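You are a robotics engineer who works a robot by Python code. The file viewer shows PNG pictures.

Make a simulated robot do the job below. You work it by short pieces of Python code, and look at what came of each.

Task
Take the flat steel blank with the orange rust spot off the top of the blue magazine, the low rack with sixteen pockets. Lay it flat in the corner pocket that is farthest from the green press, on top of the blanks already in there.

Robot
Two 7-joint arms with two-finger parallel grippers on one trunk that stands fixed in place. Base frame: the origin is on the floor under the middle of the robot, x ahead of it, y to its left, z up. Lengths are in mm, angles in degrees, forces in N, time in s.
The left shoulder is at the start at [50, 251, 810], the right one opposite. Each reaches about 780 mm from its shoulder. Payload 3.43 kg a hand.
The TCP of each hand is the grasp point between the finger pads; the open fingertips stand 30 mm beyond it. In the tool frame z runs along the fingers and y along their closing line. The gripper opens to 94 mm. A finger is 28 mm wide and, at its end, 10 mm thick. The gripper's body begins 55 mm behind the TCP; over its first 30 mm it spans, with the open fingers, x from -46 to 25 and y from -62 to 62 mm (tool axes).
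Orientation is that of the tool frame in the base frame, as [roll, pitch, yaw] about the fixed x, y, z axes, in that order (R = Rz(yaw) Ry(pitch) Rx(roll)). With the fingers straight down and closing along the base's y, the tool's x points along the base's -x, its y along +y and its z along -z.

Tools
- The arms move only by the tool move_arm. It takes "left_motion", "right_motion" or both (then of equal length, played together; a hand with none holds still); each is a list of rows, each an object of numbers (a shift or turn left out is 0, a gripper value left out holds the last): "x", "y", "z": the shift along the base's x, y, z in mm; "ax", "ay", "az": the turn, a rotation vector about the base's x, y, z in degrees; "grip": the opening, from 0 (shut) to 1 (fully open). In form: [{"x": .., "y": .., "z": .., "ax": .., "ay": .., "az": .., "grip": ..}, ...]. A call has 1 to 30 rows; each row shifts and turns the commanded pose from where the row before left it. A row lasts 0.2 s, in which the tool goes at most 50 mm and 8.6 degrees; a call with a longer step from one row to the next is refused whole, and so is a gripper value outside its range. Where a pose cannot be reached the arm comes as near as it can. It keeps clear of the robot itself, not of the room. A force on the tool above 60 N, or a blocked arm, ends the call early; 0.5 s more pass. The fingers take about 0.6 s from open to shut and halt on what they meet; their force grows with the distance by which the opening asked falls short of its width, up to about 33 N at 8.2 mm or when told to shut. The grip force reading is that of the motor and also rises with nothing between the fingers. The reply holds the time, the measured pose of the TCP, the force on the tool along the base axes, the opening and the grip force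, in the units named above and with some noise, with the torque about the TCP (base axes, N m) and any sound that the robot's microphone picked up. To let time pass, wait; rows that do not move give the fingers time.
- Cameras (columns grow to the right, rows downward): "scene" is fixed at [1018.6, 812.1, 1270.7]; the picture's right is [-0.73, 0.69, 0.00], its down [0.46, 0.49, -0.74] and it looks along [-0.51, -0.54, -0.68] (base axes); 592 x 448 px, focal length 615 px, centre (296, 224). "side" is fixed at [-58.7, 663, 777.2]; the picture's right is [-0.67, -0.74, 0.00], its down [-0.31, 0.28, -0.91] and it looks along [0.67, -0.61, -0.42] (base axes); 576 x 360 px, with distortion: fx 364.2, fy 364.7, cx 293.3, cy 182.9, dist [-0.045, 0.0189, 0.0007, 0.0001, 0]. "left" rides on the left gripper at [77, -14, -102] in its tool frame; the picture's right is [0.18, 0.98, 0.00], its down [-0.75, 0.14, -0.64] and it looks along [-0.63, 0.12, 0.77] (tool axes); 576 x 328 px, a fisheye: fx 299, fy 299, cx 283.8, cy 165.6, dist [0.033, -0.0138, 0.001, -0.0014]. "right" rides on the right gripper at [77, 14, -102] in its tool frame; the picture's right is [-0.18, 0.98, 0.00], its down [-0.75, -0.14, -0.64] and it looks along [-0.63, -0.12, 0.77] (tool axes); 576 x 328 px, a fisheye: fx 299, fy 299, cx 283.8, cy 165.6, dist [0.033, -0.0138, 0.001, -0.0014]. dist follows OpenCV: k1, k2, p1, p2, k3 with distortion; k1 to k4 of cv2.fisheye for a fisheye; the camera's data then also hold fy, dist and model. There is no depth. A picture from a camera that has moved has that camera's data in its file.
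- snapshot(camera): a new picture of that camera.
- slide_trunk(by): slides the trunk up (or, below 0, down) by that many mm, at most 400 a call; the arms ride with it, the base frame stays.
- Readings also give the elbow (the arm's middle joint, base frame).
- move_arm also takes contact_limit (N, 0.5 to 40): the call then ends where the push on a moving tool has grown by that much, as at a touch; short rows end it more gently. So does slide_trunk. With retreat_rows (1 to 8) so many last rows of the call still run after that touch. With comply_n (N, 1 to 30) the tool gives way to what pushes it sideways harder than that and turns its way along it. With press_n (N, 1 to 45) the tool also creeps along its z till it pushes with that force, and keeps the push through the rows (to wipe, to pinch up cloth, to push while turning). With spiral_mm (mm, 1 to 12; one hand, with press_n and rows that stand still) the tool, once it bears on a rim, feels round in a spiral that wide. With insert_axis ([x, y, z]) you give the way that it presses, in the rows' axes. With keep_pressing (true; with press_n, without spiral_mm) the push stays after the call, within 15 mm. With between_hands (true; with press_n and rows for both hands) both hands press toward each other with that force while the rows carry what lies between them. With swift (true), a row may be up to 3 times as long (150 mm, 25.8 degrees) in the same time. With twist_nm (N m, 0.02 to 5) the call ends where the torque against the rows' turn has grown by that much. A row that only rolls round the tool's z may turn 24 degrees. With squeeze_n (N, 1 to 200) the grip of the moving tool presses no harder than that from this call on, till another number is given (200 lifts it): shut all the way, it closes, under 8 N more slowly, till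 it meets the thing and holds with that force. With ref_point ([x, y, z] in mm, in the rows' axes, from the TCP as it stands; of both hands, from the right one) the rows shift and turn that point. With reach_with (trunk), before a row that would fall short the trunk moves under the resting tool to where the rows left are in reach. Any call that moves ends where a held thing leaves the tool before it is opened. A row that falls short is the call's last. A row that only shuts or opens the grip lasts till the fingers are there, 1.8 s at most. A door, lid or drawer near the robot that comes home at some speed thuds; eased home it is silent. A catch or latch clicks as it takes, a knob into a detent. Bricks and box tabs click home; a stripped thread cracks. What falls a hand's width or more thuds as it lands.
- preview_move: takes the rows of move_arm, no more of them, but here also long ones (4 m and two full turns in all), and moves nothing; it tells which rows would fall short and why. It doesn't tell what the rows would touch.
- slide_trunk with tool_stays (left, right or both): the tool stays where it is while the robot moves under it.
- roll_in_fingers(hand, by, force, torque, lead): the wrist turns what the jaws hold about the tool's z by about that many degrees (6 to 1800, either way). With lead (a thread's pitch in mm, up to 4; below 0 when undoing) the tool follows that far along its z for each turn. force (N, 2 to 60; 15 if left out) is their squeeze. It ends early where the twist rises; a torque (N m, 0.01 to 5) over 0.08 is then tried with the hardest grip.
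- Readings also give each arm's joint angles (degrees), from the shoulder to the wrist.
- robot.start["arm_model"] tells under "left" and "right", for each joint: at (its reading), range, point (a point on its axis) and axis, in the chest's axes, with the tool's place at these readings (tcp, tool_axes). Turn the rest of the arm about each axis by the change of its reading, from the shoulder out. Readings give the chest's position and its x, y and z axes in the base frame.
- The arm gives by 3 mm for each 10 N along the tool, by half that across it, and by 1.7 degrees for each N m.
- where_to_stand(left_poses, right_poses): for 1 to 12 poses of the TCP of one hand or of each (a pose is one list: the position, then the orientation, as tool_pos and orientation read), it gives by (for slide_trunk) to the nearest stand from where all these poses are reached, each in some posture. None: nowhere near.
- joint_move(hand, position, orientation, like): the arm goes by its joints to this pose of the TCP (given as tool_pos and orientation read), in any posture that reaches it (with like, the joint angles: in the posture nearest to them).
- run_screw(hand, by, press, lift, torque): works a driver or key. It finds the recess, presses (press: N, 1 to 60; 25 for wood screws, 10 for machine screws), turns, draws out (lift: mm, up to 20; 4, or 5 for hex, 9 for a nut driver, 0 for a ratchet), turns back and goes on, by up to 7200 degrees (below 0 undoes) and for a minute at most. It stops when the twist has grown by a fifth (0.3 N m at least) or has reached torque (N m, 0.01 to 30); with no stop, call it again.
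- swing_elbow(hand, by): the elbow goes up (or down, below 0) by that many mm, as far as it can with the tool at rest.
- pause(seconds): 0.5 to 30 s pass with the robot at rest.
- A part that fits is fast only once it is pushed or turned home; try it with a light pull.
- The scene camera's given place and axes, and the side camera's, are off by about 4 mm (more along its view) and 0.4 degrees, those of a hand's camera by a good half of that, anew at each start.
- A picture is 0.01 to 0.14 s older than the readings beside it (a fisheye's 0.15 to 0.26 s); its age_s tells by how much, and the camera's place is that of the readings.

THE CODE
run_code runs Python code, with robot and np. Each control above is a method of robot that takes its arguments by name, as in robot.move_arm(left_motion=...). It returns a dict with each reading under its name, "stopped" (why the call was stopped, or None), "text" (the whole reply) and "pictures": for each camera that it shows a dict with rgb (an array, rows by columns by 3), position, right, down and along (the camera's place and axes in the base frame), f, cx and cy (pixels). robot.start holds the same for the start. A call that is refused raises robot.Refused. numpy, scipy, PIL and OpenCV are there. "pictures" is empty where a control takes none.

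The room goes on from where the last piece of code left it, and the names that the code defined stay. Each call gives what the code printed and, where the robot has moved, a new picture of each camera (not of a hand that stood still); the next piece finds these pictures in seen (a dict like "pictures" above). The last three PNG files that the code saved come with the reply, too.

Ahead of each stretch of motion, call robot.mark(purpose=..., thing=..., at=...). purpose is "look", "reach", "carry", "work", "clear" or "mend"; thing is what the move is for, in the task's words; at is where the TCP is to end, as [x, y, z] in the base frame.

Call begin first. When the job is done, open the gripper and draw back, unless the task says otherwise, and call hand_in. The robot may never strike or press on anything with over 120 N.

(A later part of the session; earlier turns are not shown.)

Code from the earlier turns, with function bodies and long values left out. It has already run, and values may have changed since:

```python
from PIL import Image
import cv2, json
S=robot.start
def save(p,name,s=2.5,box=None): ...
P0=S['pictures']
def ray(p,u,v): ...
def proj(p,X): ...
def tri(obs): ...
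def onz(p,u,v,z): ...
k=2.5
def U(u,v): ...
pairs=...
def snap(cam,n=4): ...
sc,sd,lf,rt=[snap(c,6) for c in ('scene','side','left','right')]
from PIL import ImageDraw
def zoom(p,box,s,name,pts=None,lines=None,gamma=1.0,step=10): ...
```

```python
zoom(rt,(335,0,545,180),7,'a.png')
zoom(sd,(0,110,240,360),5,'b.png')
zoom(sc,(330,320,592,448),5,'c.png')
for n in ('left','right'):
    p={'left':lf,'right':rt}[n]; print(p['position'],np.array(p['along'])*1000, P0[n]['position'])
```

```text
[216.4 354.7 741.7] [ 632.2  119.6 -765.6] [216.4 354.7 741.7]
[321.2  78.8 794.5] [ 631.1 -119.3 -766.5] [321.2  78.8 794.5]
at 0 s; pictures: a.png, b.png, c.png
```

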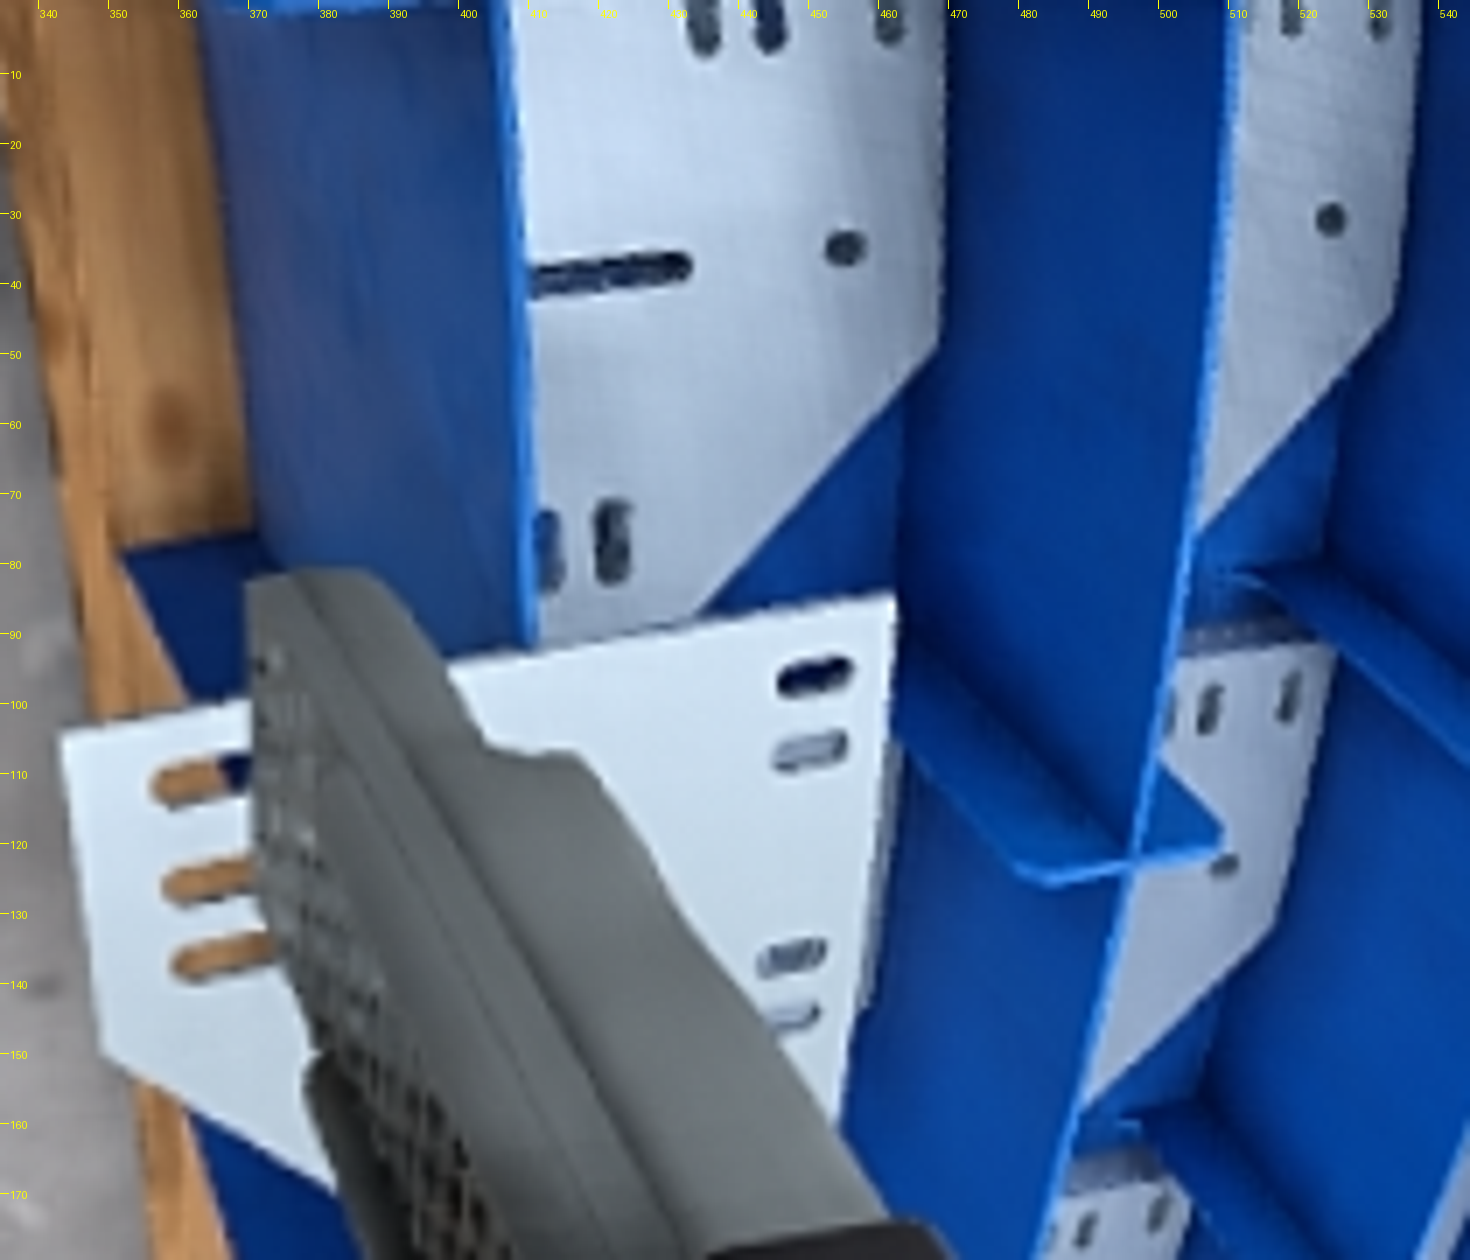

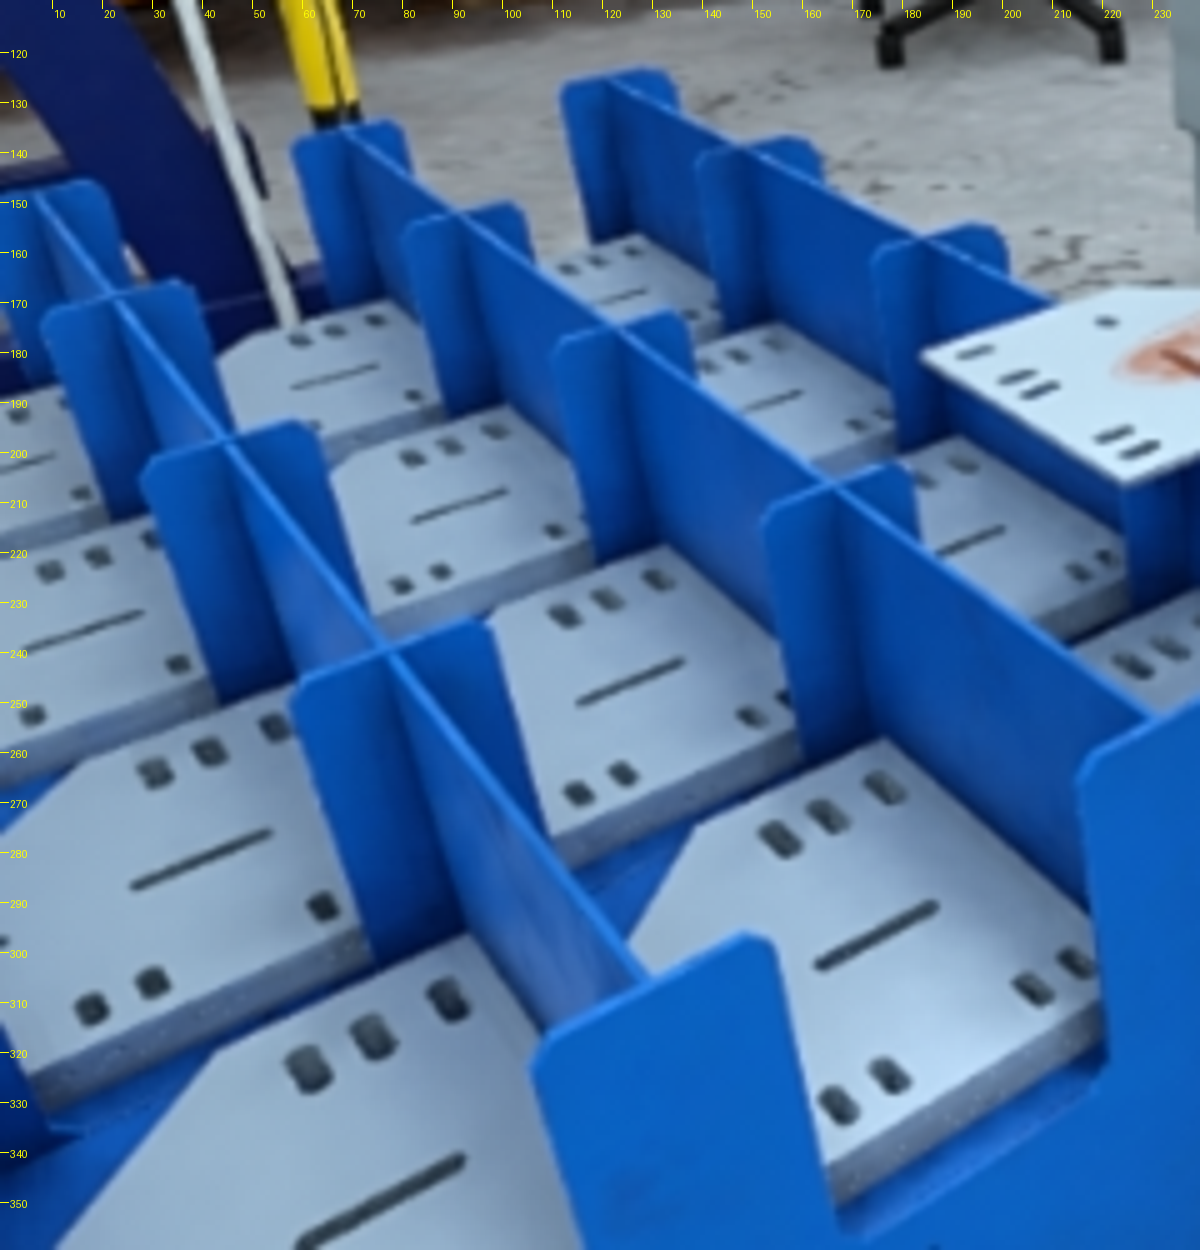

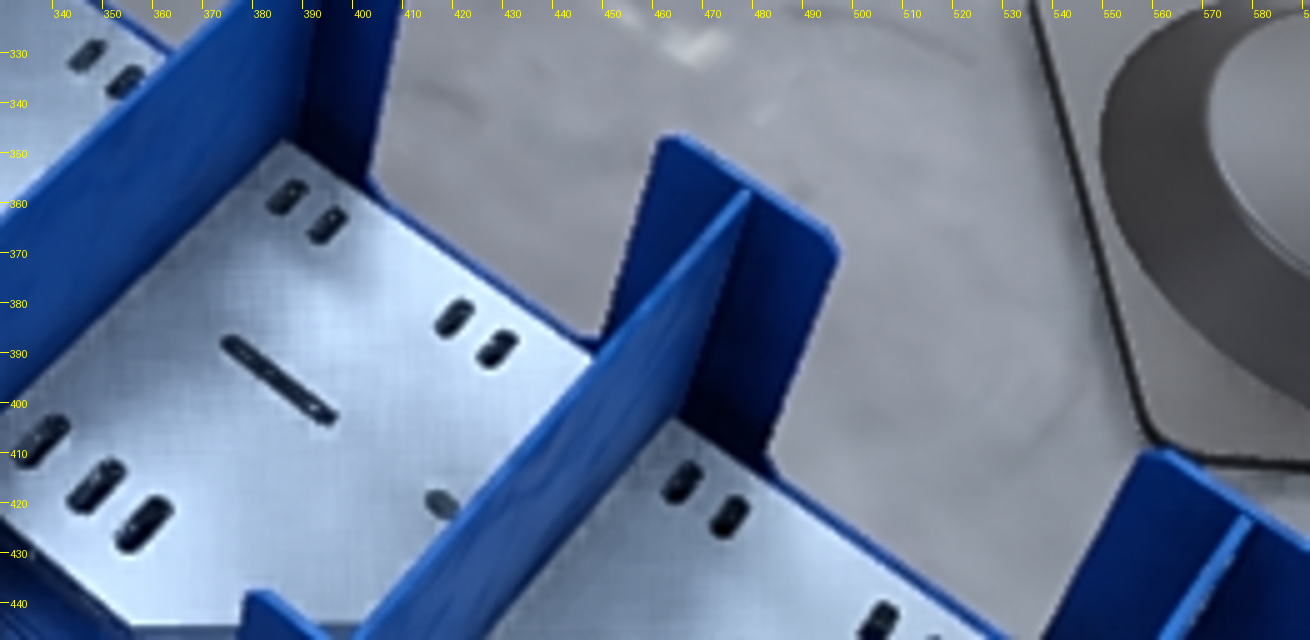

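```python
from scipy.optimize import least_squares
from scipy.spatial.transform import Rotation as Rot
def Z(box,s,d): return {k:(box[0]+(x+.5)/s-.5,box[1]+(y+.5)/s-.5) for k,(x,y) in d.items()}
OBS=[]
def add(cam,obj,box,s,d):
    for k,uv in Z(box,s,d).items(): OBS.append((cam,obj,k,uv))
b=(185,235)
add('sc','r',b,6,dict(A=(297,183),B=(746,511),C=(330,853),D=(53,614),E=(97,322),s1=(326,260),s2=(264,304),s3=(213,339),t1=(655,506),t2=(610,542),t3=(469,658),t4=(420,697),t5=(326,774),h=(207,613),m=(389,476)))
add('sc','0',b,6,dict(B=(806,392),t1=(802,452),t2=(844,482),t3=(974,577),t4=(1019,608),m=(774,642),s2=(563,752),s3=(609,790),E=(589,896)))
add('sc','1',b,6,dict(B=(1211,677),t1=(1215,746),t2=(1263,780),m=(1205,965),s1=(919,1040),s2=(986,1094)))
add('sc','g',b,6,{(0,0):(840,124),(0,1):(1269,406),(1,1):(760,877)})
b=(330,320)
add('sc','1',b,5,dict(t3=(454,318),t4=(497,349),s3=(144,524),h=(442,505)))
add('sc','g',b,5,{(0,2):(752,189),(0,3):(1250,514)})
add('sc','g',(0,0),2.5,{(2,0):(327,1017)})
b=(170,150)
add('sd','r',b,7,dict(A=(854,200),B=(385,395),C=(96,215),D=(375,122),E=(686,125),s1=(750,211),s2=(696,188),s3=(660,169),t1=(405,349),t2=(370,329),t3=(265,266),t4=(234,249),t5=(175,213),h=(359,171),m=(485,236)))
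add('sd','0',b,7,dict(A=(490,541),s1=(510,595),s2=(449,627),s3=(396,652),t1=(797,778),t2=(752,807),t3=(605,896)))
add('sd','g',b,7,{(0,0):(937,464),(0,1):(432,721)})
b=(0,110)
add('sd','g',b,5,{(4,0):(608,77),(3,0):(738,146),(2,0):(924,236),(4,1):(345,128),(3,1):(459,212),(2,1):(617,325),(1,1):(831,483),(3,2):(114,293),(2,2):(224,440),(1,2):(388,650),(0,2):(648,981)})
add('sd','1',b,5,dict(A=(885,738),E=(697,826),s1=(885,787),s2=(828,816),s3=(780,838),m=(877,936),t1=(1075,963),t2=(1033,989),t3=(889,1075),t4=(839,1105)))
b=(120,20)
add('lf','0',b,5,dict(t1=(401,289),t2=(457,291),t3=(631,309),t4=(689,314),m=(531,471),h=(734,492),s1=(409,635),s2=(476,641),s3=(530,646),A=(370,694),E=(586,717)))
add('lf','1',b,5,dict(t3=(1153,379),t4=(1205,387),t5=(1302,405),m=(1022,527),h=(1212,553),s2=(928,689),s3=(981,695),E=(1022,762)))
add('lf','r',b,5,dict(B=(535,794),t1=(472,826),t2=(472,871)))
add('lf','g',b,5,{(0,1):(895,407),(0,0):(217,333)})
b=(335,0)
add('rt','r',b,7,dict(A=(60,735),B=(895,598),E=(102,1053),t1=(815,676),t2=(810,750),t3=(792,956)))
add('rt','0',b,7,dict(h=(845,247),s3=(612,541),D=(938,347)))
add('rt','1',b,7,dict(h=(1331,219),D=(1393,313)))
add('rt','g',b,7,{(1,1):(1134,860)})
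CAM0=dict(sc=sc,sd=sd,lf=lf,rt=rt)
def corr(p,c):
    q=dict(p); R=Rot.from_rotvec(np.radians(c[3:])).as_matrix()
    q['position']=np.array(p['position'])+c[:3]
    for a in ('right','down','along'): q[a]=R@np.array(p[a])
    return q
FE=dict(s1=(18,30),s2=(45,30),s3=(65,30),t1=(15,175),t2=(35,175),t3=(95,175),t4=(115,175),t5=(148,175),h=(130,110),m=(55,110))
def Rz(a): return Rot.from_euler('z',a,degrees=True).as_matrix()
def unpack(x):
    cams={n:corr(CAM0[n],x[6*i:6*i+6]) for i,n in enumerate(CAM0)}
    g=x[24:30]; poses={n:x[30+4*i:34+4*i] for i,n in enumerate('r01')}
    W,L,e,d=x[42:46]
    F=dict(A=(0,0),B=(0,L),C=(W,L),D=(W,d),E=(e,0))
    for i,n in enumerate(FE): F[n]=tuple(x[46+2*i:48+2*i])
    return cams,g,poses,F
def pt(obj,k,g,poses,F):
    if obj=='g': return g[:3]+Rz(g[3])@np.array([k[0]*g[4],k[1]*g[5],0])
    P=poses[obj]; return P[:3]+Rz(P[3])@np.array([*F[k],0])
def res(x):
    cams,g,poses,F=unpack(x); r=[]
    for c,o,k,uv in OBS: r+=list((proj(cams[c],pt(o,k,g,poses,F))[0]-uv)/(0.6 if o=='g' else 0.35))
    for i,(sp,sr) in enumerate([(3.5,.3),(3.5,.3),(1.6,.17),(1.6,.17)]):
        r+=list(x[6*i:6*i+3]/sp)+list(x[6*i+3:6*i+6]/sr)
    return np.array(r)
x0=np.r_[np.zeros(24),[398,230,408,3,227,175],[542,131,412,3],[605,245,300,93],[595,420,300,93],[165,195,86,85],np.ravel(list(FE.values()))]
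sol=least_squares(res,x0,loss='soft_l1')
cams,G,POS,F=unpack(sol.x)
np.set_printoptions(precision=2,suppress=True)
print(sol.x[:24].reshape(4,6)); print(G); print(POS); print({k:np.round(v,1).tolist() for k,v in F.items()})
r=res(sol.x); print(np.sqrt(np.mean(r**2)), [(OBS[i//2][:3],round(r[i],1)) for i in range(2*len(OBS)) if abs(r[i])>2])
cov=np.linalg.inv(sol.jac.T@sol.jac); print(np.sqrt(np.diag(cov))[24:46])
```

```text
[[ 2.91 -0.78 -0.79 -0.26  0.1  -0.2 ]
 [-0.39  0.14 -1.9   0.08  0.24 -0.11]
 [ 0.34 -0.86 -1.06 -0.28  0.1   0.04]
 [-0.81  1.06  2.82  0.12  0.03  0.23]]
[392.57 228.8  406.24   2.82 229.64 174.68]
{'r': array([539.45, 128.69, 410.59,   2.96]), '0': array([604.3 , 242.95, 288.09,  93.1 ]), '1': array([594.46, 417.47, 288.16,  92.71])}
{'A': [0, 0], 'B': [0.0, 195.4], 'C': [166.4, 195.4], 'D': [166.4, 78.0], 'E': [86.2, 0.0], 's1': [17.2, 31.6], 's2': [43.5, 31.9], 's3': [64.3, 31.7], 't1': [17.2, 175.2], 't2': [36.3, 175.3], 't3': [94.4, 175.2], 't4': [113.3, 175.2], 't5': [149.4, 175.0], 'h': [135.4, 109.6], 'm': [63.5, 109.8]}
0.7152926776249441 [(('sc', 'r', 'C'), np.float64(2.6)), (('sd', 'r', 'B'), np.float64(-2.8)), (('sd', 'r', 'C'), np.float64(2.2)), (('sd', 'r', 'D'), np.float64(3.3)), (('lf', '1', 'E'), np.float64(-2.4))]
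[1.58 1.76 2.46 0.14 0.97 0.71 1.78 1.87 2.42 0.18 1.98 1.88 2.82 0.2
 1.97 1.8  2.79 0.2  0.82 0.85 0.66 0.79]
at 0 s; pictures: none, as the robot has not moved
```

```python
RM=Rz(G[3]); OM=np.array([G[0],G[1],0])
M2B=lambda q: (np.atleast_2d(q)@RM.T+OM).squeeze()
B2M=lambda q: ((np.atleast_2d(q)-OM)@RM).squeeze()
def onmx(p,uv,xm):
    o,d=ray(p,*uv); o=B2M(o); d=d@RM; return o+d*(xm-o[0])/d[0]
def onmy(p,uv,ym):
    o,d=ray(p,*uv); o=B2M(o); d=d@RM; return o+d*(ym-o[1])/d[1]
for k,uv in Z((170,150),7,dict(nR_top=(852,535),nR_bot=(853,895),nbotR=(835,925),nbotL=(600,1078),nL_bot=(580,1055),nL_top=(557,705),tabR=(1055,460),wallbot=(1033,1090),tabL1=(317,810))).items(): print('sd',k,onmx(cams['sd'],uv,-2))
for k,uv in Z((120,20),5,dict(nR_bot=(452,175),nbot=(600,178),nL_bot=(770,205),nL_top=(762,375),tabL1=(1030,402),tabR=(68,292),wallbot=(328,48))).items(): print('lf',k,onmx(cams['lf'],uv,-2))
for k,uv in Z((170,150),7,dict(st_top=(700,905),st_bot=(700,955))).items(): print('sd',k,onmx(cams['sd'],uv,16.5))
for k,uv in Z((185,235),6,dict(nR_top=(921,190),nR_bot=(905,432),nL_top=(1172,365),tabR=(727,92))).items(): print('sc',k,onmx(cams['sc'],uv,0))
# knees
print('kneeL outer disc',tri([(cams['sc'],*U(985,548)),(cams['sd'],*U(1024,742))]))
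print('kneeR inner disc',tri([(cams['sc'],*U(722,386)),(cams['sd'],*U(1220,552))]))
poly=np.array([F[k] for k in 'AEDCB']); 
x,y=poly.T; cr=x*np.roll(y,-1)-np.roll(x,-1)*y; Ar=cr.sum()/2
COM=np.array([((x+np.roll(x,-1))*cr).sum(),((y+np.roll(y,-1))*cr).sum()])/6/Ar
print(Ar,COM,Ar*4*7.85e-6)
Pr=POS['r']; print('COM in mag',B2M(Pr[:3]+Rz(Pr[3])@np.r_[COM,0]), 'A in mag',B2M(Pr[:3]))
print('stack A in mag',B2M(POS['0'][:3]),B2M(POS['1'][:3]))
zoom(sd,(200,0,400,175),6,'a.png'); zoom(sc,(380,30,520,215),6,'b.png'); zoom(sd,(360,150,576,360),5,'c.png')
```

```text
sd nR_top [ -2.    34.3  399.61]
sd nR_bot [ -2.    34.01 273.84]
sd nbotR [ -2.    41.54 266.98]
sd nbotL [ -2.   131.81 267.52]
sd nL_bot [ -2.   138.1  279.97]
sd nL_top [ -2.   138.39 395.39]
sd tabR [ -2.   -51.09 388.29]
sd wallbot [ -2.  -52.7 138.1]
sd tabL1 [ -2.   209.27 401.52]
lf nR_bot [ -2.    35.31 281.57]
lf nbot [ -2.    82.33 271.78]
lf nL_bot [ -2.   138.29 279.45]
lf nL_top [ -2.   140.51 403.37]
lf tabL1 [ -2.   209.43 398.39]
lf tabR [ -2.   -49.45 389.54]
lf wallbot [ -2.   -50.43 136.65]
sd st_top [ 16.5   78.03 285.05]
sd st_bot [ 16.5   78.69 266.88]
sc nR_top [  0.    35.44 400.84]
sc nR_bot [  0.    35.21 279.44]
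sc nL_top [  0.   138.71 396.6 ]
sc tabR [  0.   -50.53 386.89]
Traceback (most recent call last):
  File "code6", line 14, in <module>
    print('kneeL outer disc',tri([(cams['sc'],*U(985,548)),(cams['sd'],*U(1024,742))]))
                                               ~^^^^^^^^^
  File "code2", line 49, in U
    def U(u,v): return ((u+.5)/k-.5,(v+.5)/k-.5)
                        ~~~~~~^~
TypeError: unsupported operand type(s) for /: 'float' and 'str'
at 0 s; pictures: none, as the robot has not moved
```

```python
def U(u,v): return ((u+.5)/2.5-.5,(v+.5)/2.5-.5)
print('kneeL outer disc',tri([(cams['sc'],*U(985,548)),(cams['sd'],*U(1024,742))]))
print('kneeR inner disc',tri([(cams['sc'],*U(722,386)),(cams['sd'],*U(1220,552))]))
poly=np.array([F[k] for k in 'AEDCB']); 
x,y=poly.T; cr=x*np.roll(y,-1)-np.roll(x,-1)*y; Ar=cr.sum()/2
COM=np.array([((x+np.roll(x,-1))*cr).sum(),((y+np.roll(y,-1))*cr).sum()])/6/Ar
print(Ar,COM,Ar*4*7.85e-6)
Pr=POS['r']; print('COM in mag',B2M(Pr[:3]+Rz(Pr[3])@np.r_[COM,0]), 'A in mag',B2M(Pr[:3]))
print('stack A in mag',B2M(POS['0'][:3]),B2M(POS['1'][:3]))
def RPY(o): return Rot.from_euler('xyz',o,degrees=True).as_matrix()
def boxl(T,R,x,y,z):
    L=[]
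    for zz in z: L.append([T+R@np.array([a,b,zz]) for a,b in [(x[0],y[0]),(x[1],y[0]),(x[1],y[1]),(x[0],y[1]),(x[0],y[0])]])
    for a in x:
        for b in y: L.append([T+R@np.array([a,b,z[0]]),T+R@np.array([a,b,z[1]])])
    return L
def gripl(T,R,op=94):
    T=np.array(T,float)
    L=[(l,'red') for l in boxl(T,R,(-14,14),(op/2,op/2+10),(-30,30))+boxl(T,R,(-14,14),(-op/2-10,-op/2),(-30,30))]
    L+=[(l,'lime') for l in boxl(T,R,(-46,25),(-62,62),(-85,-55))]
    return L
TL,RL=np.array(S['left_tool_pos']),RPY(S['left_orientation'])
TR,RR=np.array(S['right_tool_pos']),RPY(S['right_orientation'])
for c in cams: cams[c]['rgb']=CAM0[c]['rgb']
zoom(cams['sd'],(200,0,400,175),6,'a.png',lines=gripl(TL,RL)+gripl(TR,RR)); zoom(cams['sc'],(380,30,520,215),6,'b.png',lines=gripl(TL,RL)); zoom(cams['sc'],(210,0,330,140),8,'c.png',lines=gripl(TR,RR))
```

```text
kneeL outer disc (array([154.24, 213.15, 348.65]), [2.7, 2.7])
kneeR inner disc (array([ 163.18, -122.57,  355.23]), [1.9, 1.9])
29389.755563674735 [ 77.18 105.35] 0.9228383246993866
COM in mag [218.71  -1.69 410.59] A in mag [ 141.77 -107.22  410.59]
stack A in mag [212.17   3.71 288.09] [210.94 178.5  288.16]
at 0 s; pictures: a.png, b.png, c.png
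```

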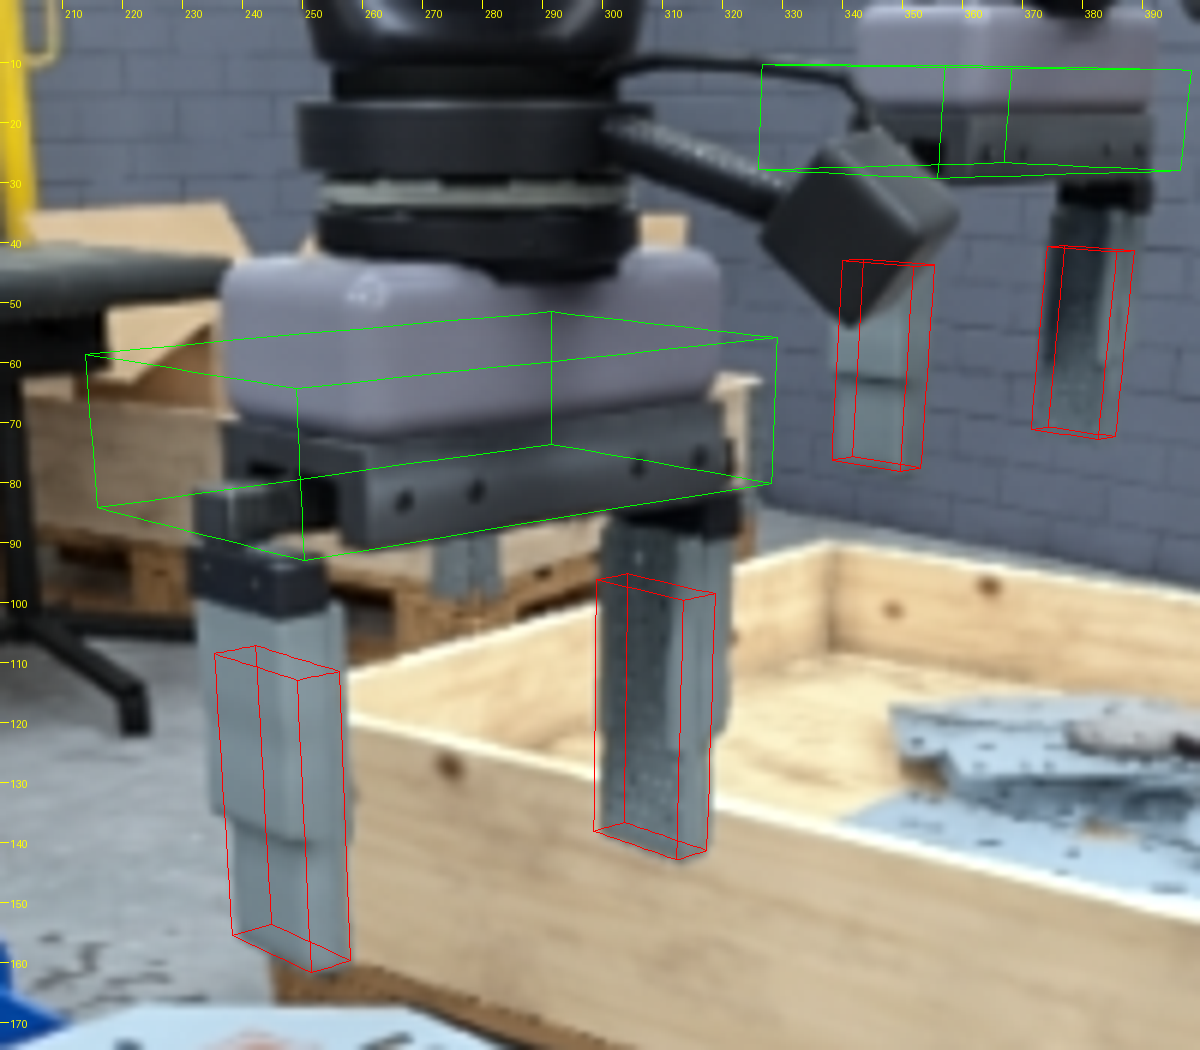

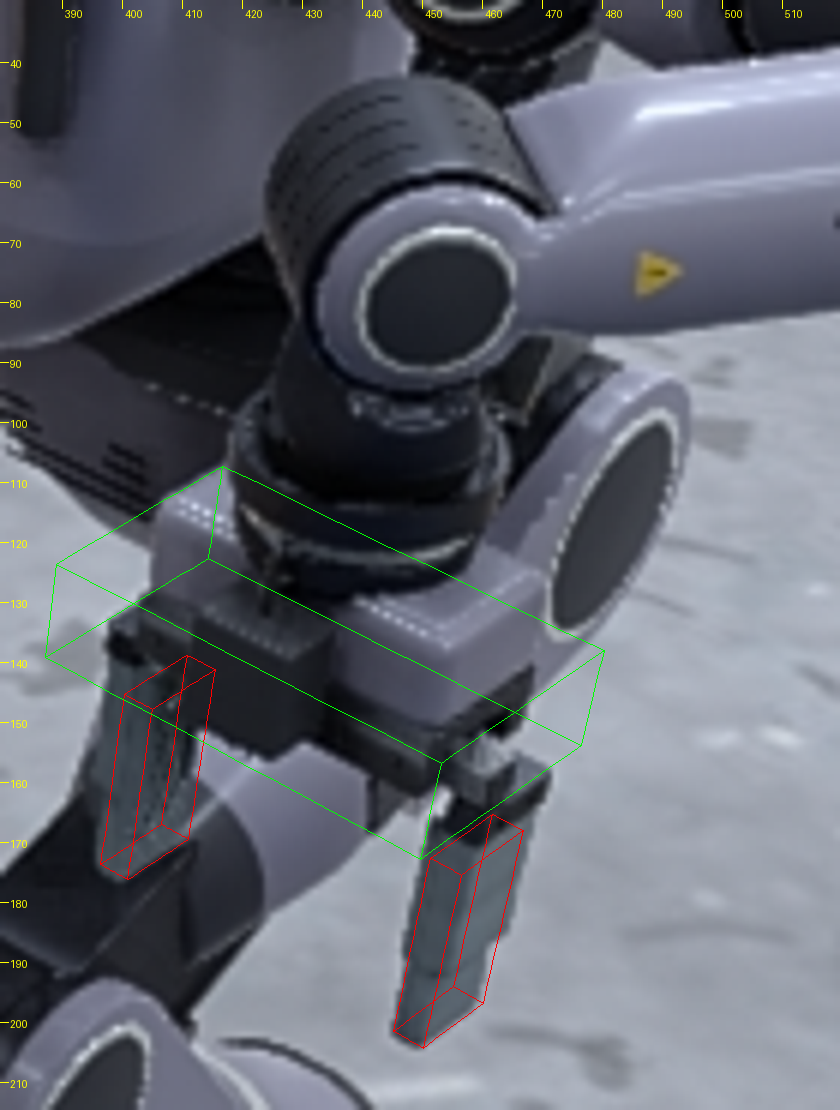

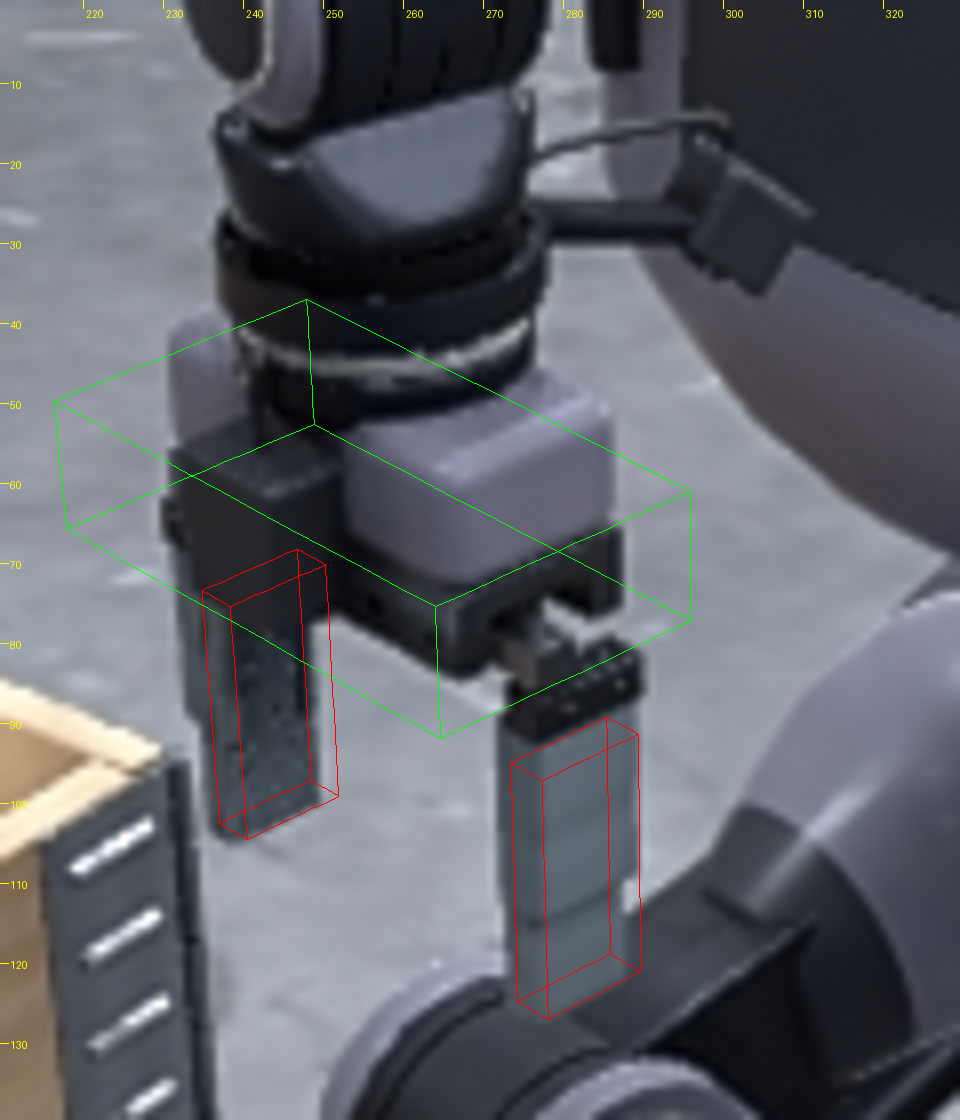

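```python
def Rtool(az,pitch=0,roll=0,up=False):
    # az: heading of fingers, pitch: nose down, roll: about heading (left side up positive); up: tool y up (camera on left)
    R0=np.array([[0,0,1],[1,0,0],[0,1,0.]]) if up else np.array([[0,0,1],[-1,0,0],[0,-1,0.]])
    return Rot.from_euler('ZYX',[az,pitch,roll],degrees=True).as_matrix()@R0
def pose(T,R): return [float(a) for a in T]+[float(a) for a in Rot.from_matrix(R).as_euler('xyz',degrees=True)]
def onblank(u,v,P=Pr): return P[:3]+Rz(P[3])@np.array([u,v,-2.])
def wts(hand,*ps):
    try:
        r=robot.where_to_stand(**{hand+'_poses':[pose(*p) for p in ps]}); return r.get('by',r['text'])
    except robot.Refused as e: return 'REF '+str(e)
print(robot.where_to_stand(left_poses=[pose(onblank(24,62),Rtool(35))]))
for hand in ('left','right'):
  for (u,v,az,ph) in [(70,20,93,0),(70,20,78,0),(70,20,78,10),(60,15,65,0),(24,62,35,0),(24,62,45,0),(25,65,3,0),(22,22,45,0),(16,16,42,0),(22,22,45,5),(25,28,48,8)]:
    print(hand,u,v,az,ph,[wts(hand,(onblank(u,v),Rtool(az,ph,0,up))) for up in (False,True)])
print('place',[wts('left',(M2B([42,87,306]),Rtool(2.8,5,0,up))) for up in (False,True)])
```

```text
{'stopped': None, 'text': 'by: None', 'by': None, 'pictures': {}}
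left 70 20 93 0 [None, None]
left 70 20 78 0 [None, None]
left 70 20 78 10 [None, None]
left 60 15 65 0 [None, None]
left 24 62 35 0 [None, None]
left 24 62 45 0 [None, None]
left 25 65 3 0 [0.0, 0.0]
left 22 22 45 0 [None, None]
left 16 16 42 0 [None, None]
left 22 22 45 5 [None, None]
left 25 28 48 8 [None, None]
right 70 20 93 0 [None, None]
right 70 20 78 0 [None, None]
right 70 20 78 10 [None, None]
right 60 15 65 0 [None, None]
right 24 62 35 0 [None, None]
right 24 62 45 0 [None, None]
right 25 65 3 0 [None, None]
right 22 22 45 0 [None, None]
right 16 16 42 0 [None, None]
right 22 22 45 5 [None, None]
right 25 28 48 8 [None, None]
place [0.0, 0.0]
at 0 s; pictures: scene, side
```

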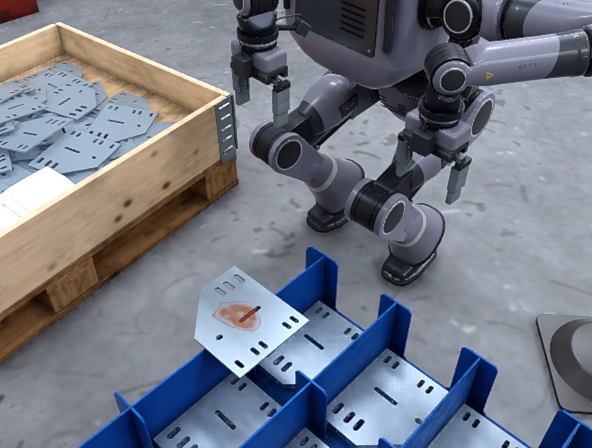

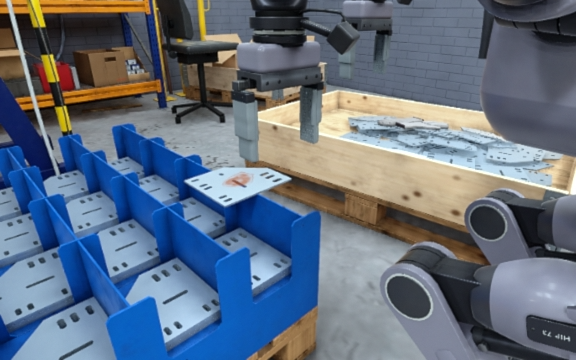

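```python
AM=S['arm_model']
def fk(hand,q,chest=np.array([0,0,810.]),allp=False):
    m=AM[hand]; R=np.eye(3); t=np.zeros(3); pts=[];ax=[]
    for i in range(7):
        a=np.array(m['axis'][i]); p=np.array(m['point'][i])
        pts.append(R@p+t+chest); ax.append(R@a)
        Ri=Rot.from_rotvec(a/np.linalg.norm(a)*np.radians(q[i]-m['at'][i])).as_matrix()
        t=R@(p-Ri@p)+t; R=R@Ri
    T=R@np.array(m['tcp'])+t+chest; Rt=R@np.array(m['tool_axes']).T
    return (T,Rt,np.array(pts),np.array(ax)) if allp else (T,Rt)
def rowsto(T0,R0,T1,R1,n=None,grip=None,mm=45,deg=8):
    rv=Rot.from_matrix(R1@R0.T).as_rotvec(degrees=True); d=np.array(T1)-T0
    if n is None: n=int(max(1,np.ceil(np.linalg.norm(d)/mm),np.ceil(np.linalg.norm(rv)/deg)))
    rs=[dict(x=d[0]/n,y=d[1]/n,z=d[2]/n,ax=rv[0]/n,ay=rv[1]/n,az=rv[2]/n) for _ in range(n)]
    if grip is not None:
        for r in rs: r['grip']=grip
    return [{k:float(v) for k,v in r.items()} for r in rs]
for az in (0,10,15,20,25,30):
    print(az,[[wts('left',(onblank(24,v),Rtool(az,0,0,up))) for v in (45,65)] for up in (False,True)])
for up in (False,True):
  for az in (10,30):
    r=robot.preview_move(left_motion=rowsto(TL,RL,onblank(24,62),Rtool(az,0,0,up)))
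    print(up,az,r['text'])
print(r.keys())
```

```text
0 [[0.0, 0.0], [0.0, 0.0]]
10 [[None, None], [0.0, 0.0]]
15 [[None, None], [0.0, 0.0]]
20 [[None, None], [0.0, 0.0]]
25 [[None, None], [0.0, 0.0]]
30 [[None, None], [0.0, 0.0]]
False 10 left hand would fall short: row 15, 16 (row 15: the arm can't take that pose from this posture; short by 24.0 mm and 7.0 degrees; no clear posture reaches the last pose from here; it does with the tool turned by [0.0, 0.0, -15.0] degrees about the base axes; with reach_with the robot looks for a place from which the rows are in reach)
False 30 left hand would fall short: row 16, 17, 18 (row 16: joint 7 at its end (1 is at the shoulder); short by 11.0 mm and 4.0 degrees; no clear posture reaches the last pose from here; it does with the tool turned by [-7.0, 13.0, 0.0] degrees about the base axes; with reach_with the robot looks for a place from which the rows are in reach)
True 10 every row is in reach
True 30 every row is in reach
dict_keys(['stopped', 'text', 'every row is in reach', 'pictures'])
at 0 s; pictures: scene, side
```

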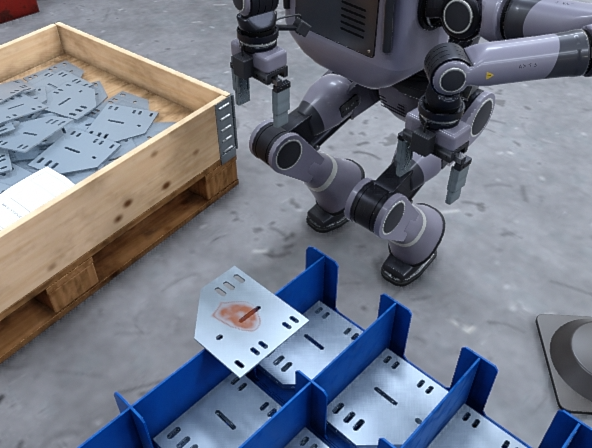

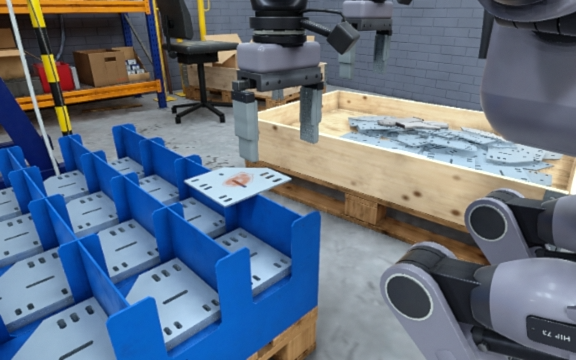

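```python
from scipy.spatial.transform import RotationSpline
from scipy.interpolate import CubicSpline, PchipInterpolator
ZT=G[2]; PX,PY=G[4],G[5]; TH=4.0; YM=G[3]
BOX=[]
for j in range(5): BOX.append(((0,j*PY-2,137),(4*PX,j*PY+2,ZT)))
for i in range(5):
    BOX.append(((i*PX-2,-51,137),(i*PX+2,4*PY+51,268)))
    for j in range(5): BOX.append(((i*PX-2,j*PY-(51 if j==0 else 36),268),(i*PX+2,j*PY+35.5,ZT)))
BOX.append(((0,0,137),(4*PX,4*PY,268)))
BOX.append(((16.7,3.7,268),(212,170,288)))
BOX=np.array(BOX,float)
def dmag(Pb):
    q=B2M(Pb)[:,None,:]; d=np.maximum(np.maximum(BOX[None,:,0]-q,q-BOX[None,:,1]),0)
    return np.linalg.norm(d,axis=2).min(1)
def dblank(Pb,T,R):   # T: corner A on top face
    q=(Pb-T)@R; pl=poly.astype(np.float32).reshape(-1,1,2)
    d=np.array([max(0,-cv2.pointPolygonTest(pl,(float(a),float(b)),True)) for a,b in q[:,:2]])
    dz=np.maximum(np.maximum(q[:,2],-TH-q[:,2]),0); return np.hypot(d,dz)
def grid(x,y,z,s=6):
    g=[np.linspace(a,b,max(2,int(np.ceil((b-a)/s))+1)) for a,b in (x,y,z)]
    Q=np.array(np.meshgrid(*g,indexing='ij')).reshape(3,-1).T
    m=np.zeros(len(Q),bool)
    for i,(a,b) in enumerate((x,y,z)): m|=np.isclose(Q[:,i],a)|np.isclose(Q[:,i],b)
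    return Q[m]
CA=np.array([[.18,.98,0],[-.75,.14,-.64],[-.63,.12,.77]])
def handpts(op):
    h=op/2; D={}
    D['fing']=np.vstack([grid((-14,14),(h,h+10),(2,30)),grid((-14,14),(-h-10,-h),(2,30)),grid((-15,15),(h,h+15),(-55,2)),grid((-15,15),(-h-15,-h),(-55,2))])
    D['body']=np.vstack([grid((-25,25),(-48,48),(-102,-55)),grid((-46,-25),(-20,20),(-95,-55))])
    D['cam']=np.vstack([grid((-13,13),(-13,13),(-25,0))@CA+[77,-14,-102],np.linspace([30,-6,-130],[80,-15,-115],10)+[0,-5,0]])
    a=np.radians(np.arange(0,360,12)); 
    D['wrist']=np.vstack([np.c_[r*np.cos(a),r*np.sin(a),z+0*a] for z,r in [(-105,33),(-120,36),(-135,36),(-150,40),(-165,50),(-180,55),(-195,55),(-210,50),(-225,40),(-240,20)]])
    return D
def clear(T,R,op,blank=None):
    o={}
    for n,Q in handpts(op).items():
        Pb=Q@R.T+T; o[n]=round(dmag(Pb).min())
        if blank is not None and n in('fing','body'): o[n+'_b']=round(dblank(Pb,*blank).min())
    return o
BL0=(Pr[:3].copy(),Rz(Pr[3]))
def path(way,ns):
    # way: list of (T,R,grip) ; ns: rows between them ; returns poses at every row
    t=np.r_[0,np.cumsum(ns)]; tt=np.arange(t[-1]+1)
    Ts=PchipInterpolator(t,np.array([w[0] for w in way]))(tt)
    Rl=way[-1][1]
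    rv=PchipInterpolator(t,np.array([Rot.from_matrix(w[1]@Rl.T).as_rotvec() for w in way]))(tt)
    Rs=[Rot.from_rotvec(v).as_matrix()@Rl for v in rv]
    gs=np.interp(tt,t,[w[2] for w in way])
    return list(zip(Ts,Rs,gs))
def torows(ps,grip=True):
    rs=[]
    for a,b in zip(ps[:-1],ps[1:]):
        d=b[0]-a[0]; v=Rot.from_matrix(b[1]@a[1].T).as_rotvec(degrees=True)
        r=dict(x=d[0],y=d[1],z=d[2],ax=v[0],ay=v[1],az=v[2])
        if grip: r['grip']=b[2]
        rs.append({k:float(x) for k,x in r.items()})
    return rs
def steps(rs): return max(np.linalg.norm([r['x'],r['y'],r['z']]) for r in rs),max(np.linalg.norm([r['ax'],r['ay'],r['az']]) for r in rs)
AZ1=31.0
G1=onblank(29,40); G1[2]=ZT+TH/2; R1=Rtool(AZ1,0,0,True)
d1=R1[:,2]; ez=np.array([0,0,1.])
print(G1,clear(G1,R1,20,BL0))
Wa=(G1-78*d1+45*ez,Rtool(AZ1-3,26,0,True),1.0)
Wb=(G1-18*d1+12*ez,Rtool(AZ1,15,0,True),0.9)
Wm=(np.array([425,215,575.]),Rot.from_rotvec(Rot.from_matrix(Wa[1]@RL.T).as_rotvec()*0.62).as_matrix()@RL,1.0)
ps=path([(TL,RL,1.0),Wm,Wa,Wb,(G1,R1,0.3)],[10,7,4,4]); rs=torows(ps)
print(len(rs),steps(rs))
for i,p in enumerate(ps): print(i,p[0].round(),round(p[2],2),clear(p[0],p[1],94*p[2],BL0))
print(robot.preview_move(left_motion=rs)['text'])
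```

```text
[566.35 170.13 408.24] {'fing': 28, 'fing_b': 8, 'body': 69, 'body_b': 11, 'cam': 14, 'wrist': 50}
25 (np.float64(27.509740010921078), np.float64(5.735267999598642))
0 [293. 369. 640.] 1.0 {'fing': 217, 'fing_b': 299, 'body': 292, 'body_b': 343, 'cam': 372, 'wrist': 344}
1 [307. 352. 639.] 1.0 {'fing': 214, 'fing_b': 287, 'body': 292, 'body_b': 336, 'cam': 364, 'wrist': 343}
2 [322. 335. 636.] 1.0 {'fing': 203, 'fing_b': 275, 'body': 285, 'body_b': 328, 'cam': 355, 'wrist': 338}
3 [336. 319. 632.] 1.0 {'fing': 192, 'fing_b': 262, 'body': 276, 'body_b': 319, 'cam': 340, 'wrist': 329}
4 [349. 303. 626.] 1.0 {'fing': 181, 'fing_b': 248, 'body': 265, 'body_b': 309, 'cam': 325, 'wrist': 318}
5 [363. 287. 620.] 1.0 {'fing': 169, 'fing_b': 233, 'body': 253, 'body_b': 298, 'cam': 310, 'wrist': 306}
6 [376. 272. 612.] 1.0 {'fing': 157, 'fing_b': 217, 'body': 240, 'body_b': 286, 'cam': 294, 'wrist': 292}
7 [389. 257. 603.] 1.0 {'fing': 144, 'fing_b': 202, 'body': 226, 'body_b': 273, 'cam': 278, 'wrist': 278}
8 [401. 243. 594.] 1.0 {'fing': 131, 'fing_b': 186, 'body': 211, 'body_b': 259, 'cam': 261, 'wrist': 262}
9 [413. 229. 585.] 1.0 {'fing': 119, 'fing_b': 169, 'body': 195, 'body_b': 243, 'cam': 244, 'wrist': 246}
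10 [425. 215. 575.] 1.0 {'fing': 108, 'fing_b': 153, 'body': 179, 'body_b': 228, 'cam': 227, 'wrist': 231}
11 [436. 200. 562.] 1.0 {'fing': 96, 'fing_b': 135, 'body': 161, 'body_b': 210, 'cam': 208, 'wrist': 214}
12 [447. 184. 545.] 1.0 {'fing': 83, 'fing_b': 115, 'body': 141, 'body_b': 190, 'cam': 185, 'wrist': 193}
13 [457. 168. 526.] 1.0 {'fing': 72, 'fing_b': 95, 'body': 119, 'body_b': 170, 'cam': 159, 'wrist': 172}
14 [467. 154. 505.] 1.0 {'fing': 67, 'fing_b': 75, 'body': 99, 'body_b': 151, 'cam': 133, 'wrist': 151}
15 [478. 141. 484.] 1.0 {'fing': 67, 'fing_b': 56, 'body': 84, 'body_b': 135, 'cam': 108, 'wrist': 132}
16 [488. 133. 467.] 1.0 {'fing': 72, 'fing_b': 41, 'body': 75, 'body_b': 120, 'cam': 86, 'wrist': 117}
17 [499. 130. 453.] 1.0 {'fing': 76, 'fing_b': 30, 'body': 71, 'body_b': 105, 'cam': 68, 'wrist': 105}
18 [513. 134. 443.] 0.98 {'fing': 79, 'fing_b': 22, 'body': 71, 'body_b': 87, 'cam': 51, 'wrist': 93}
19 [528. 144. 434.] 0.95 {'fing': 71, 'fing_b': 21, 'body': 70, 'body_b': 66, 'cam': 36, 'wrist': 83}
20 [542. 154. 426.] 0.92 {'fing': 60, 'fing_b': 21, 'body': 69, 'body_b': 46, 'cam': 24, 'wrist': 75}
21 [551. 161. 420.] 0.9 {'fing': 53, 'fing_b': 23, 'body': 70, 'body_b': 32, 'cam': 13, 'wrist': 68}
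22 [557. 164. 416.] 0.75 {'fing': 47, 'fing_b': 20, 'body': 72, 'body_b': 24, 'cam': 8, 'wrist': 64}
23 [562. 167. 412.] 0.6 {'fing': 38, 'fing_b': 18, 'body': 72, 'body_b': 17, 'cam': 11, 'wrist': 57}
24 [565. 169. 410.] 0.45 {'fing': 31, 'fing_b': 15, 'body': 70, 'body_b': 13, 'cam': 14, 'wrist': 52}
25 [566. 170. 408.] 0.3 {'fing': 28, 'fing_b': 12, 'body': 69, 'body_b': 11, 'cam': 14, 'wrist': 50}
left hand would fall short: row 11, 12, 13, 14, 15, 16, 17, 18, 19, 20, 21 (row 11: the arm would meet the other arm; short by 11.0 mm and 3.0 degrees; another posture of the arm reaches the last pose; with reach_with the robot looks for a place from which the rows are in reach)
at 0 s; pictures: scene, side
```

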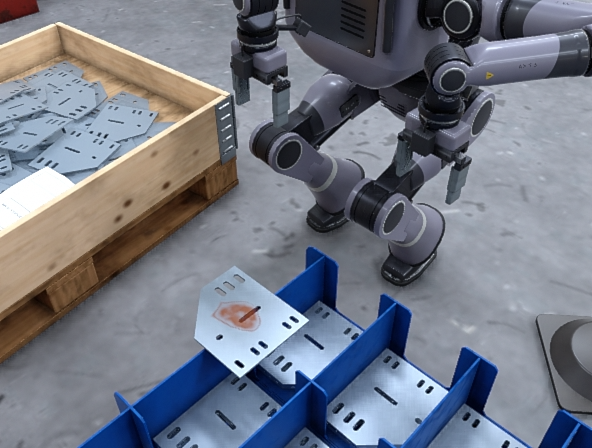

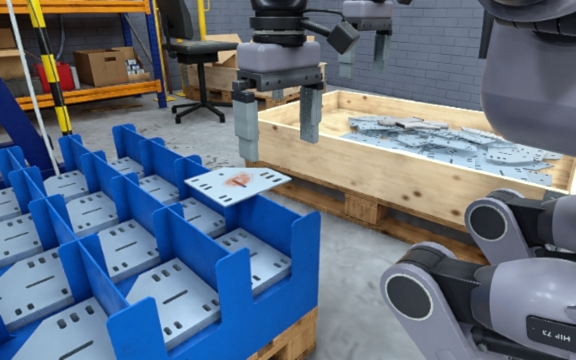

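```python
def slerp(Ra,Rb,f): return Rot.from_rotvec(Rot.from_matrix(Rb@Ra.T).as_rotvec()*f).as_matrix()@Ra
Wa=(G1-74*d1+40*ez,Rtool(AZ1-6,24,0,True),1.0)
Wb=(G1-14*d1+14*ez+np.array([3,-3,0]),Rtool(AZ1,15,0,True),0.9)
for Tm,f in [((420,245,530.),0.7),((425,250,520.),0.8),((430,230,510.),0.85)]:
    Wm=(np.array(Tm),slerp(RL,Wa[1],f),1.0)
    ps=path([(TL,RL,1.0),Wm,Wa,Wb,(G1,R1,0.3)],[11,5,4,4]); rs=torows(ps)
    cl=[clear(p[0],p[1],94*p[2],BL0) for p in ps]
    print(steps(rs),{k:min(c[k] for c in cl) for k in cl[0]},[min(c.values()) for c in cl])
    print(robot.preview_move(left_motion=rs)['text'])
# later sequence
def blank_at(cx,cy,thv,z=ZT+TH):
    R=Rz(YM+thv-90); return (M2B([cx,cy,z])-R@np.r_[COM,0],R)
def rel(B,T,R): return (B[1].T@(T-B[0]),B[1].T@R)
def absb(B,g): return (B[0]+B[1]@g[0],B[1]@g[1])
g1=rel(BL0,G1,R1)
g2=(np.array([75,26,-2.]),Rtool(90,0,0,True))
for thv in (12,18,24):
    BS=blank_at(22,PY,thv); s1=absb(BS,g1); s2=absb(BS,g2)
    print(thv,B2M(s1[0]),clear(*s1,30,BS),B2M(s2[0]),clear(*s2,30,BS))
    seq=[(TL,RL),(Wm[0],Wm[1]),Wa[:2],(G1,R1),(G1+80*ez,R1),(s1[0]+80*ez,s1[1]),s1,s2,(s2[0]+40*ez,s2[1]),(M2B([42,93,470]),Rtool(YM,6,0,True)),(M2B([42,93,308]),Rtool(YM,6,0,True)),(M2B([-45,93,295]),Rtool(YM,6,0,True)),(M2B([-60,93,380]),Rtool(YM,6,0,True))]
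    print(robot.preview_move(left_motion=torows(seq,False))['text'])
```

```text
(np.float64(39.36357007431779), np.float64(6.616311350938665)) {'fing': 28, 'fing_b': 12, 'body': 60, 'body_b': 11, 'cam': 13, 'wrist': 50} [217, 211, 200, 186, 171, 155, 139, 123, 106, 90, 74, 61, 45, 41, 45, 41, 27, 21, 19, 18, 17, 13, 13, 12, 11]
every row is in reach
(np.float64(38.68558059790603), np.float64(8.392813276205219)) {'fing': 28, 'fing_b': 12, 'body': 56, 'body_b': 11, 'cam': 13, 'wrist': 50} [217, 209, 194, 177, 160, 143, 125, 108, 92, 76, 62, 51, 35, 31, 41, 39, 27, 21, 19, 18, 17, 13, 13, 12, 11]
every row is in reach
(np.float64(32.454803822479455), np.float64(9.645976127567879)) {'fing': 28, 'fing_b': 12, 'body': 54, 'body_b': 11, 'cam': 13, 'wrist': 50} [217, 205, 186, 166, 147, 128, 111, 94, 78, 64, 52, 39, 29, 35, 44, 39, 27, 21, 19, 18, 17, 13, 13, 12, 11]
every row is in reach
12 [-51.94 208.23 407.9 ] {'fing': 20, 'fing_b': 13, 'body': 81, 'body_b': 11, 'cam': 42, 'wrist': 92} [-56.07 160.32 408.24] {'fing': 22, 'fing_b': 13, 'body': 103, 'body_b': 29, 'cam': 164, 'wrist': 153}
left hand would fall short: row 11, 12 (row 11: the arm would meet the robot's body; short by 28.0 mm and 0.0 degrees; no clear posture reaches the last pose from here; it does with the tool turned by [-1.0, 15.0, 0.0] degrees about the base axes; with reach_with the robot looks for a place from which the rows are in reach)
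18 [-55.04 200.31 407.9 ] {'fing': 22, 'fing_b': 13, 'body': 88, 'body_b': 11, 'cam': 59, 'wrist': 107} [-54.14 152.24 408.24] {'fing': 19, 'fing_b': 13, 'body': 100, 'body_b': 29, 'cam': 167, 'wrist': 150}
left hand would fall short: row 7, 11, 12 (row 7: the arm would meet the robot's body; short by 4.0 mm and 5.0 degrees; no clear posture reaches the last pose from here; it does with the tool turned by [-1.0, 15.0, 0.0] degrees about the base axes; with reach_with the robot looks for a place from which the rows are in reach)
24 [-57.3  192.12 407.9 ] {'fing': 23, 'fing_b': 13, 'body': 91, 'body_b': 11, 'cam': 74, 'wrist': 122} [-51.38 144.4  408.24] {'fing': 16, 'fing_b': 13, 'body': 92, 'body_b': 29, 'cam': 169, 'wrist': 137}
left hand would fall short: row 7, 8, 11, 12 (row 7: the arm would meet the robot's body; short by 9.0 mm and 12.0 degrees; no clear posture reaches the last pose from here; it does with the tool turned by [-1.0, 15.0, 0.0] degrees about the base axes; with reach_with the robot looks for a place from which the rows are in reach)
at 0 s; pictures: scene, side
```

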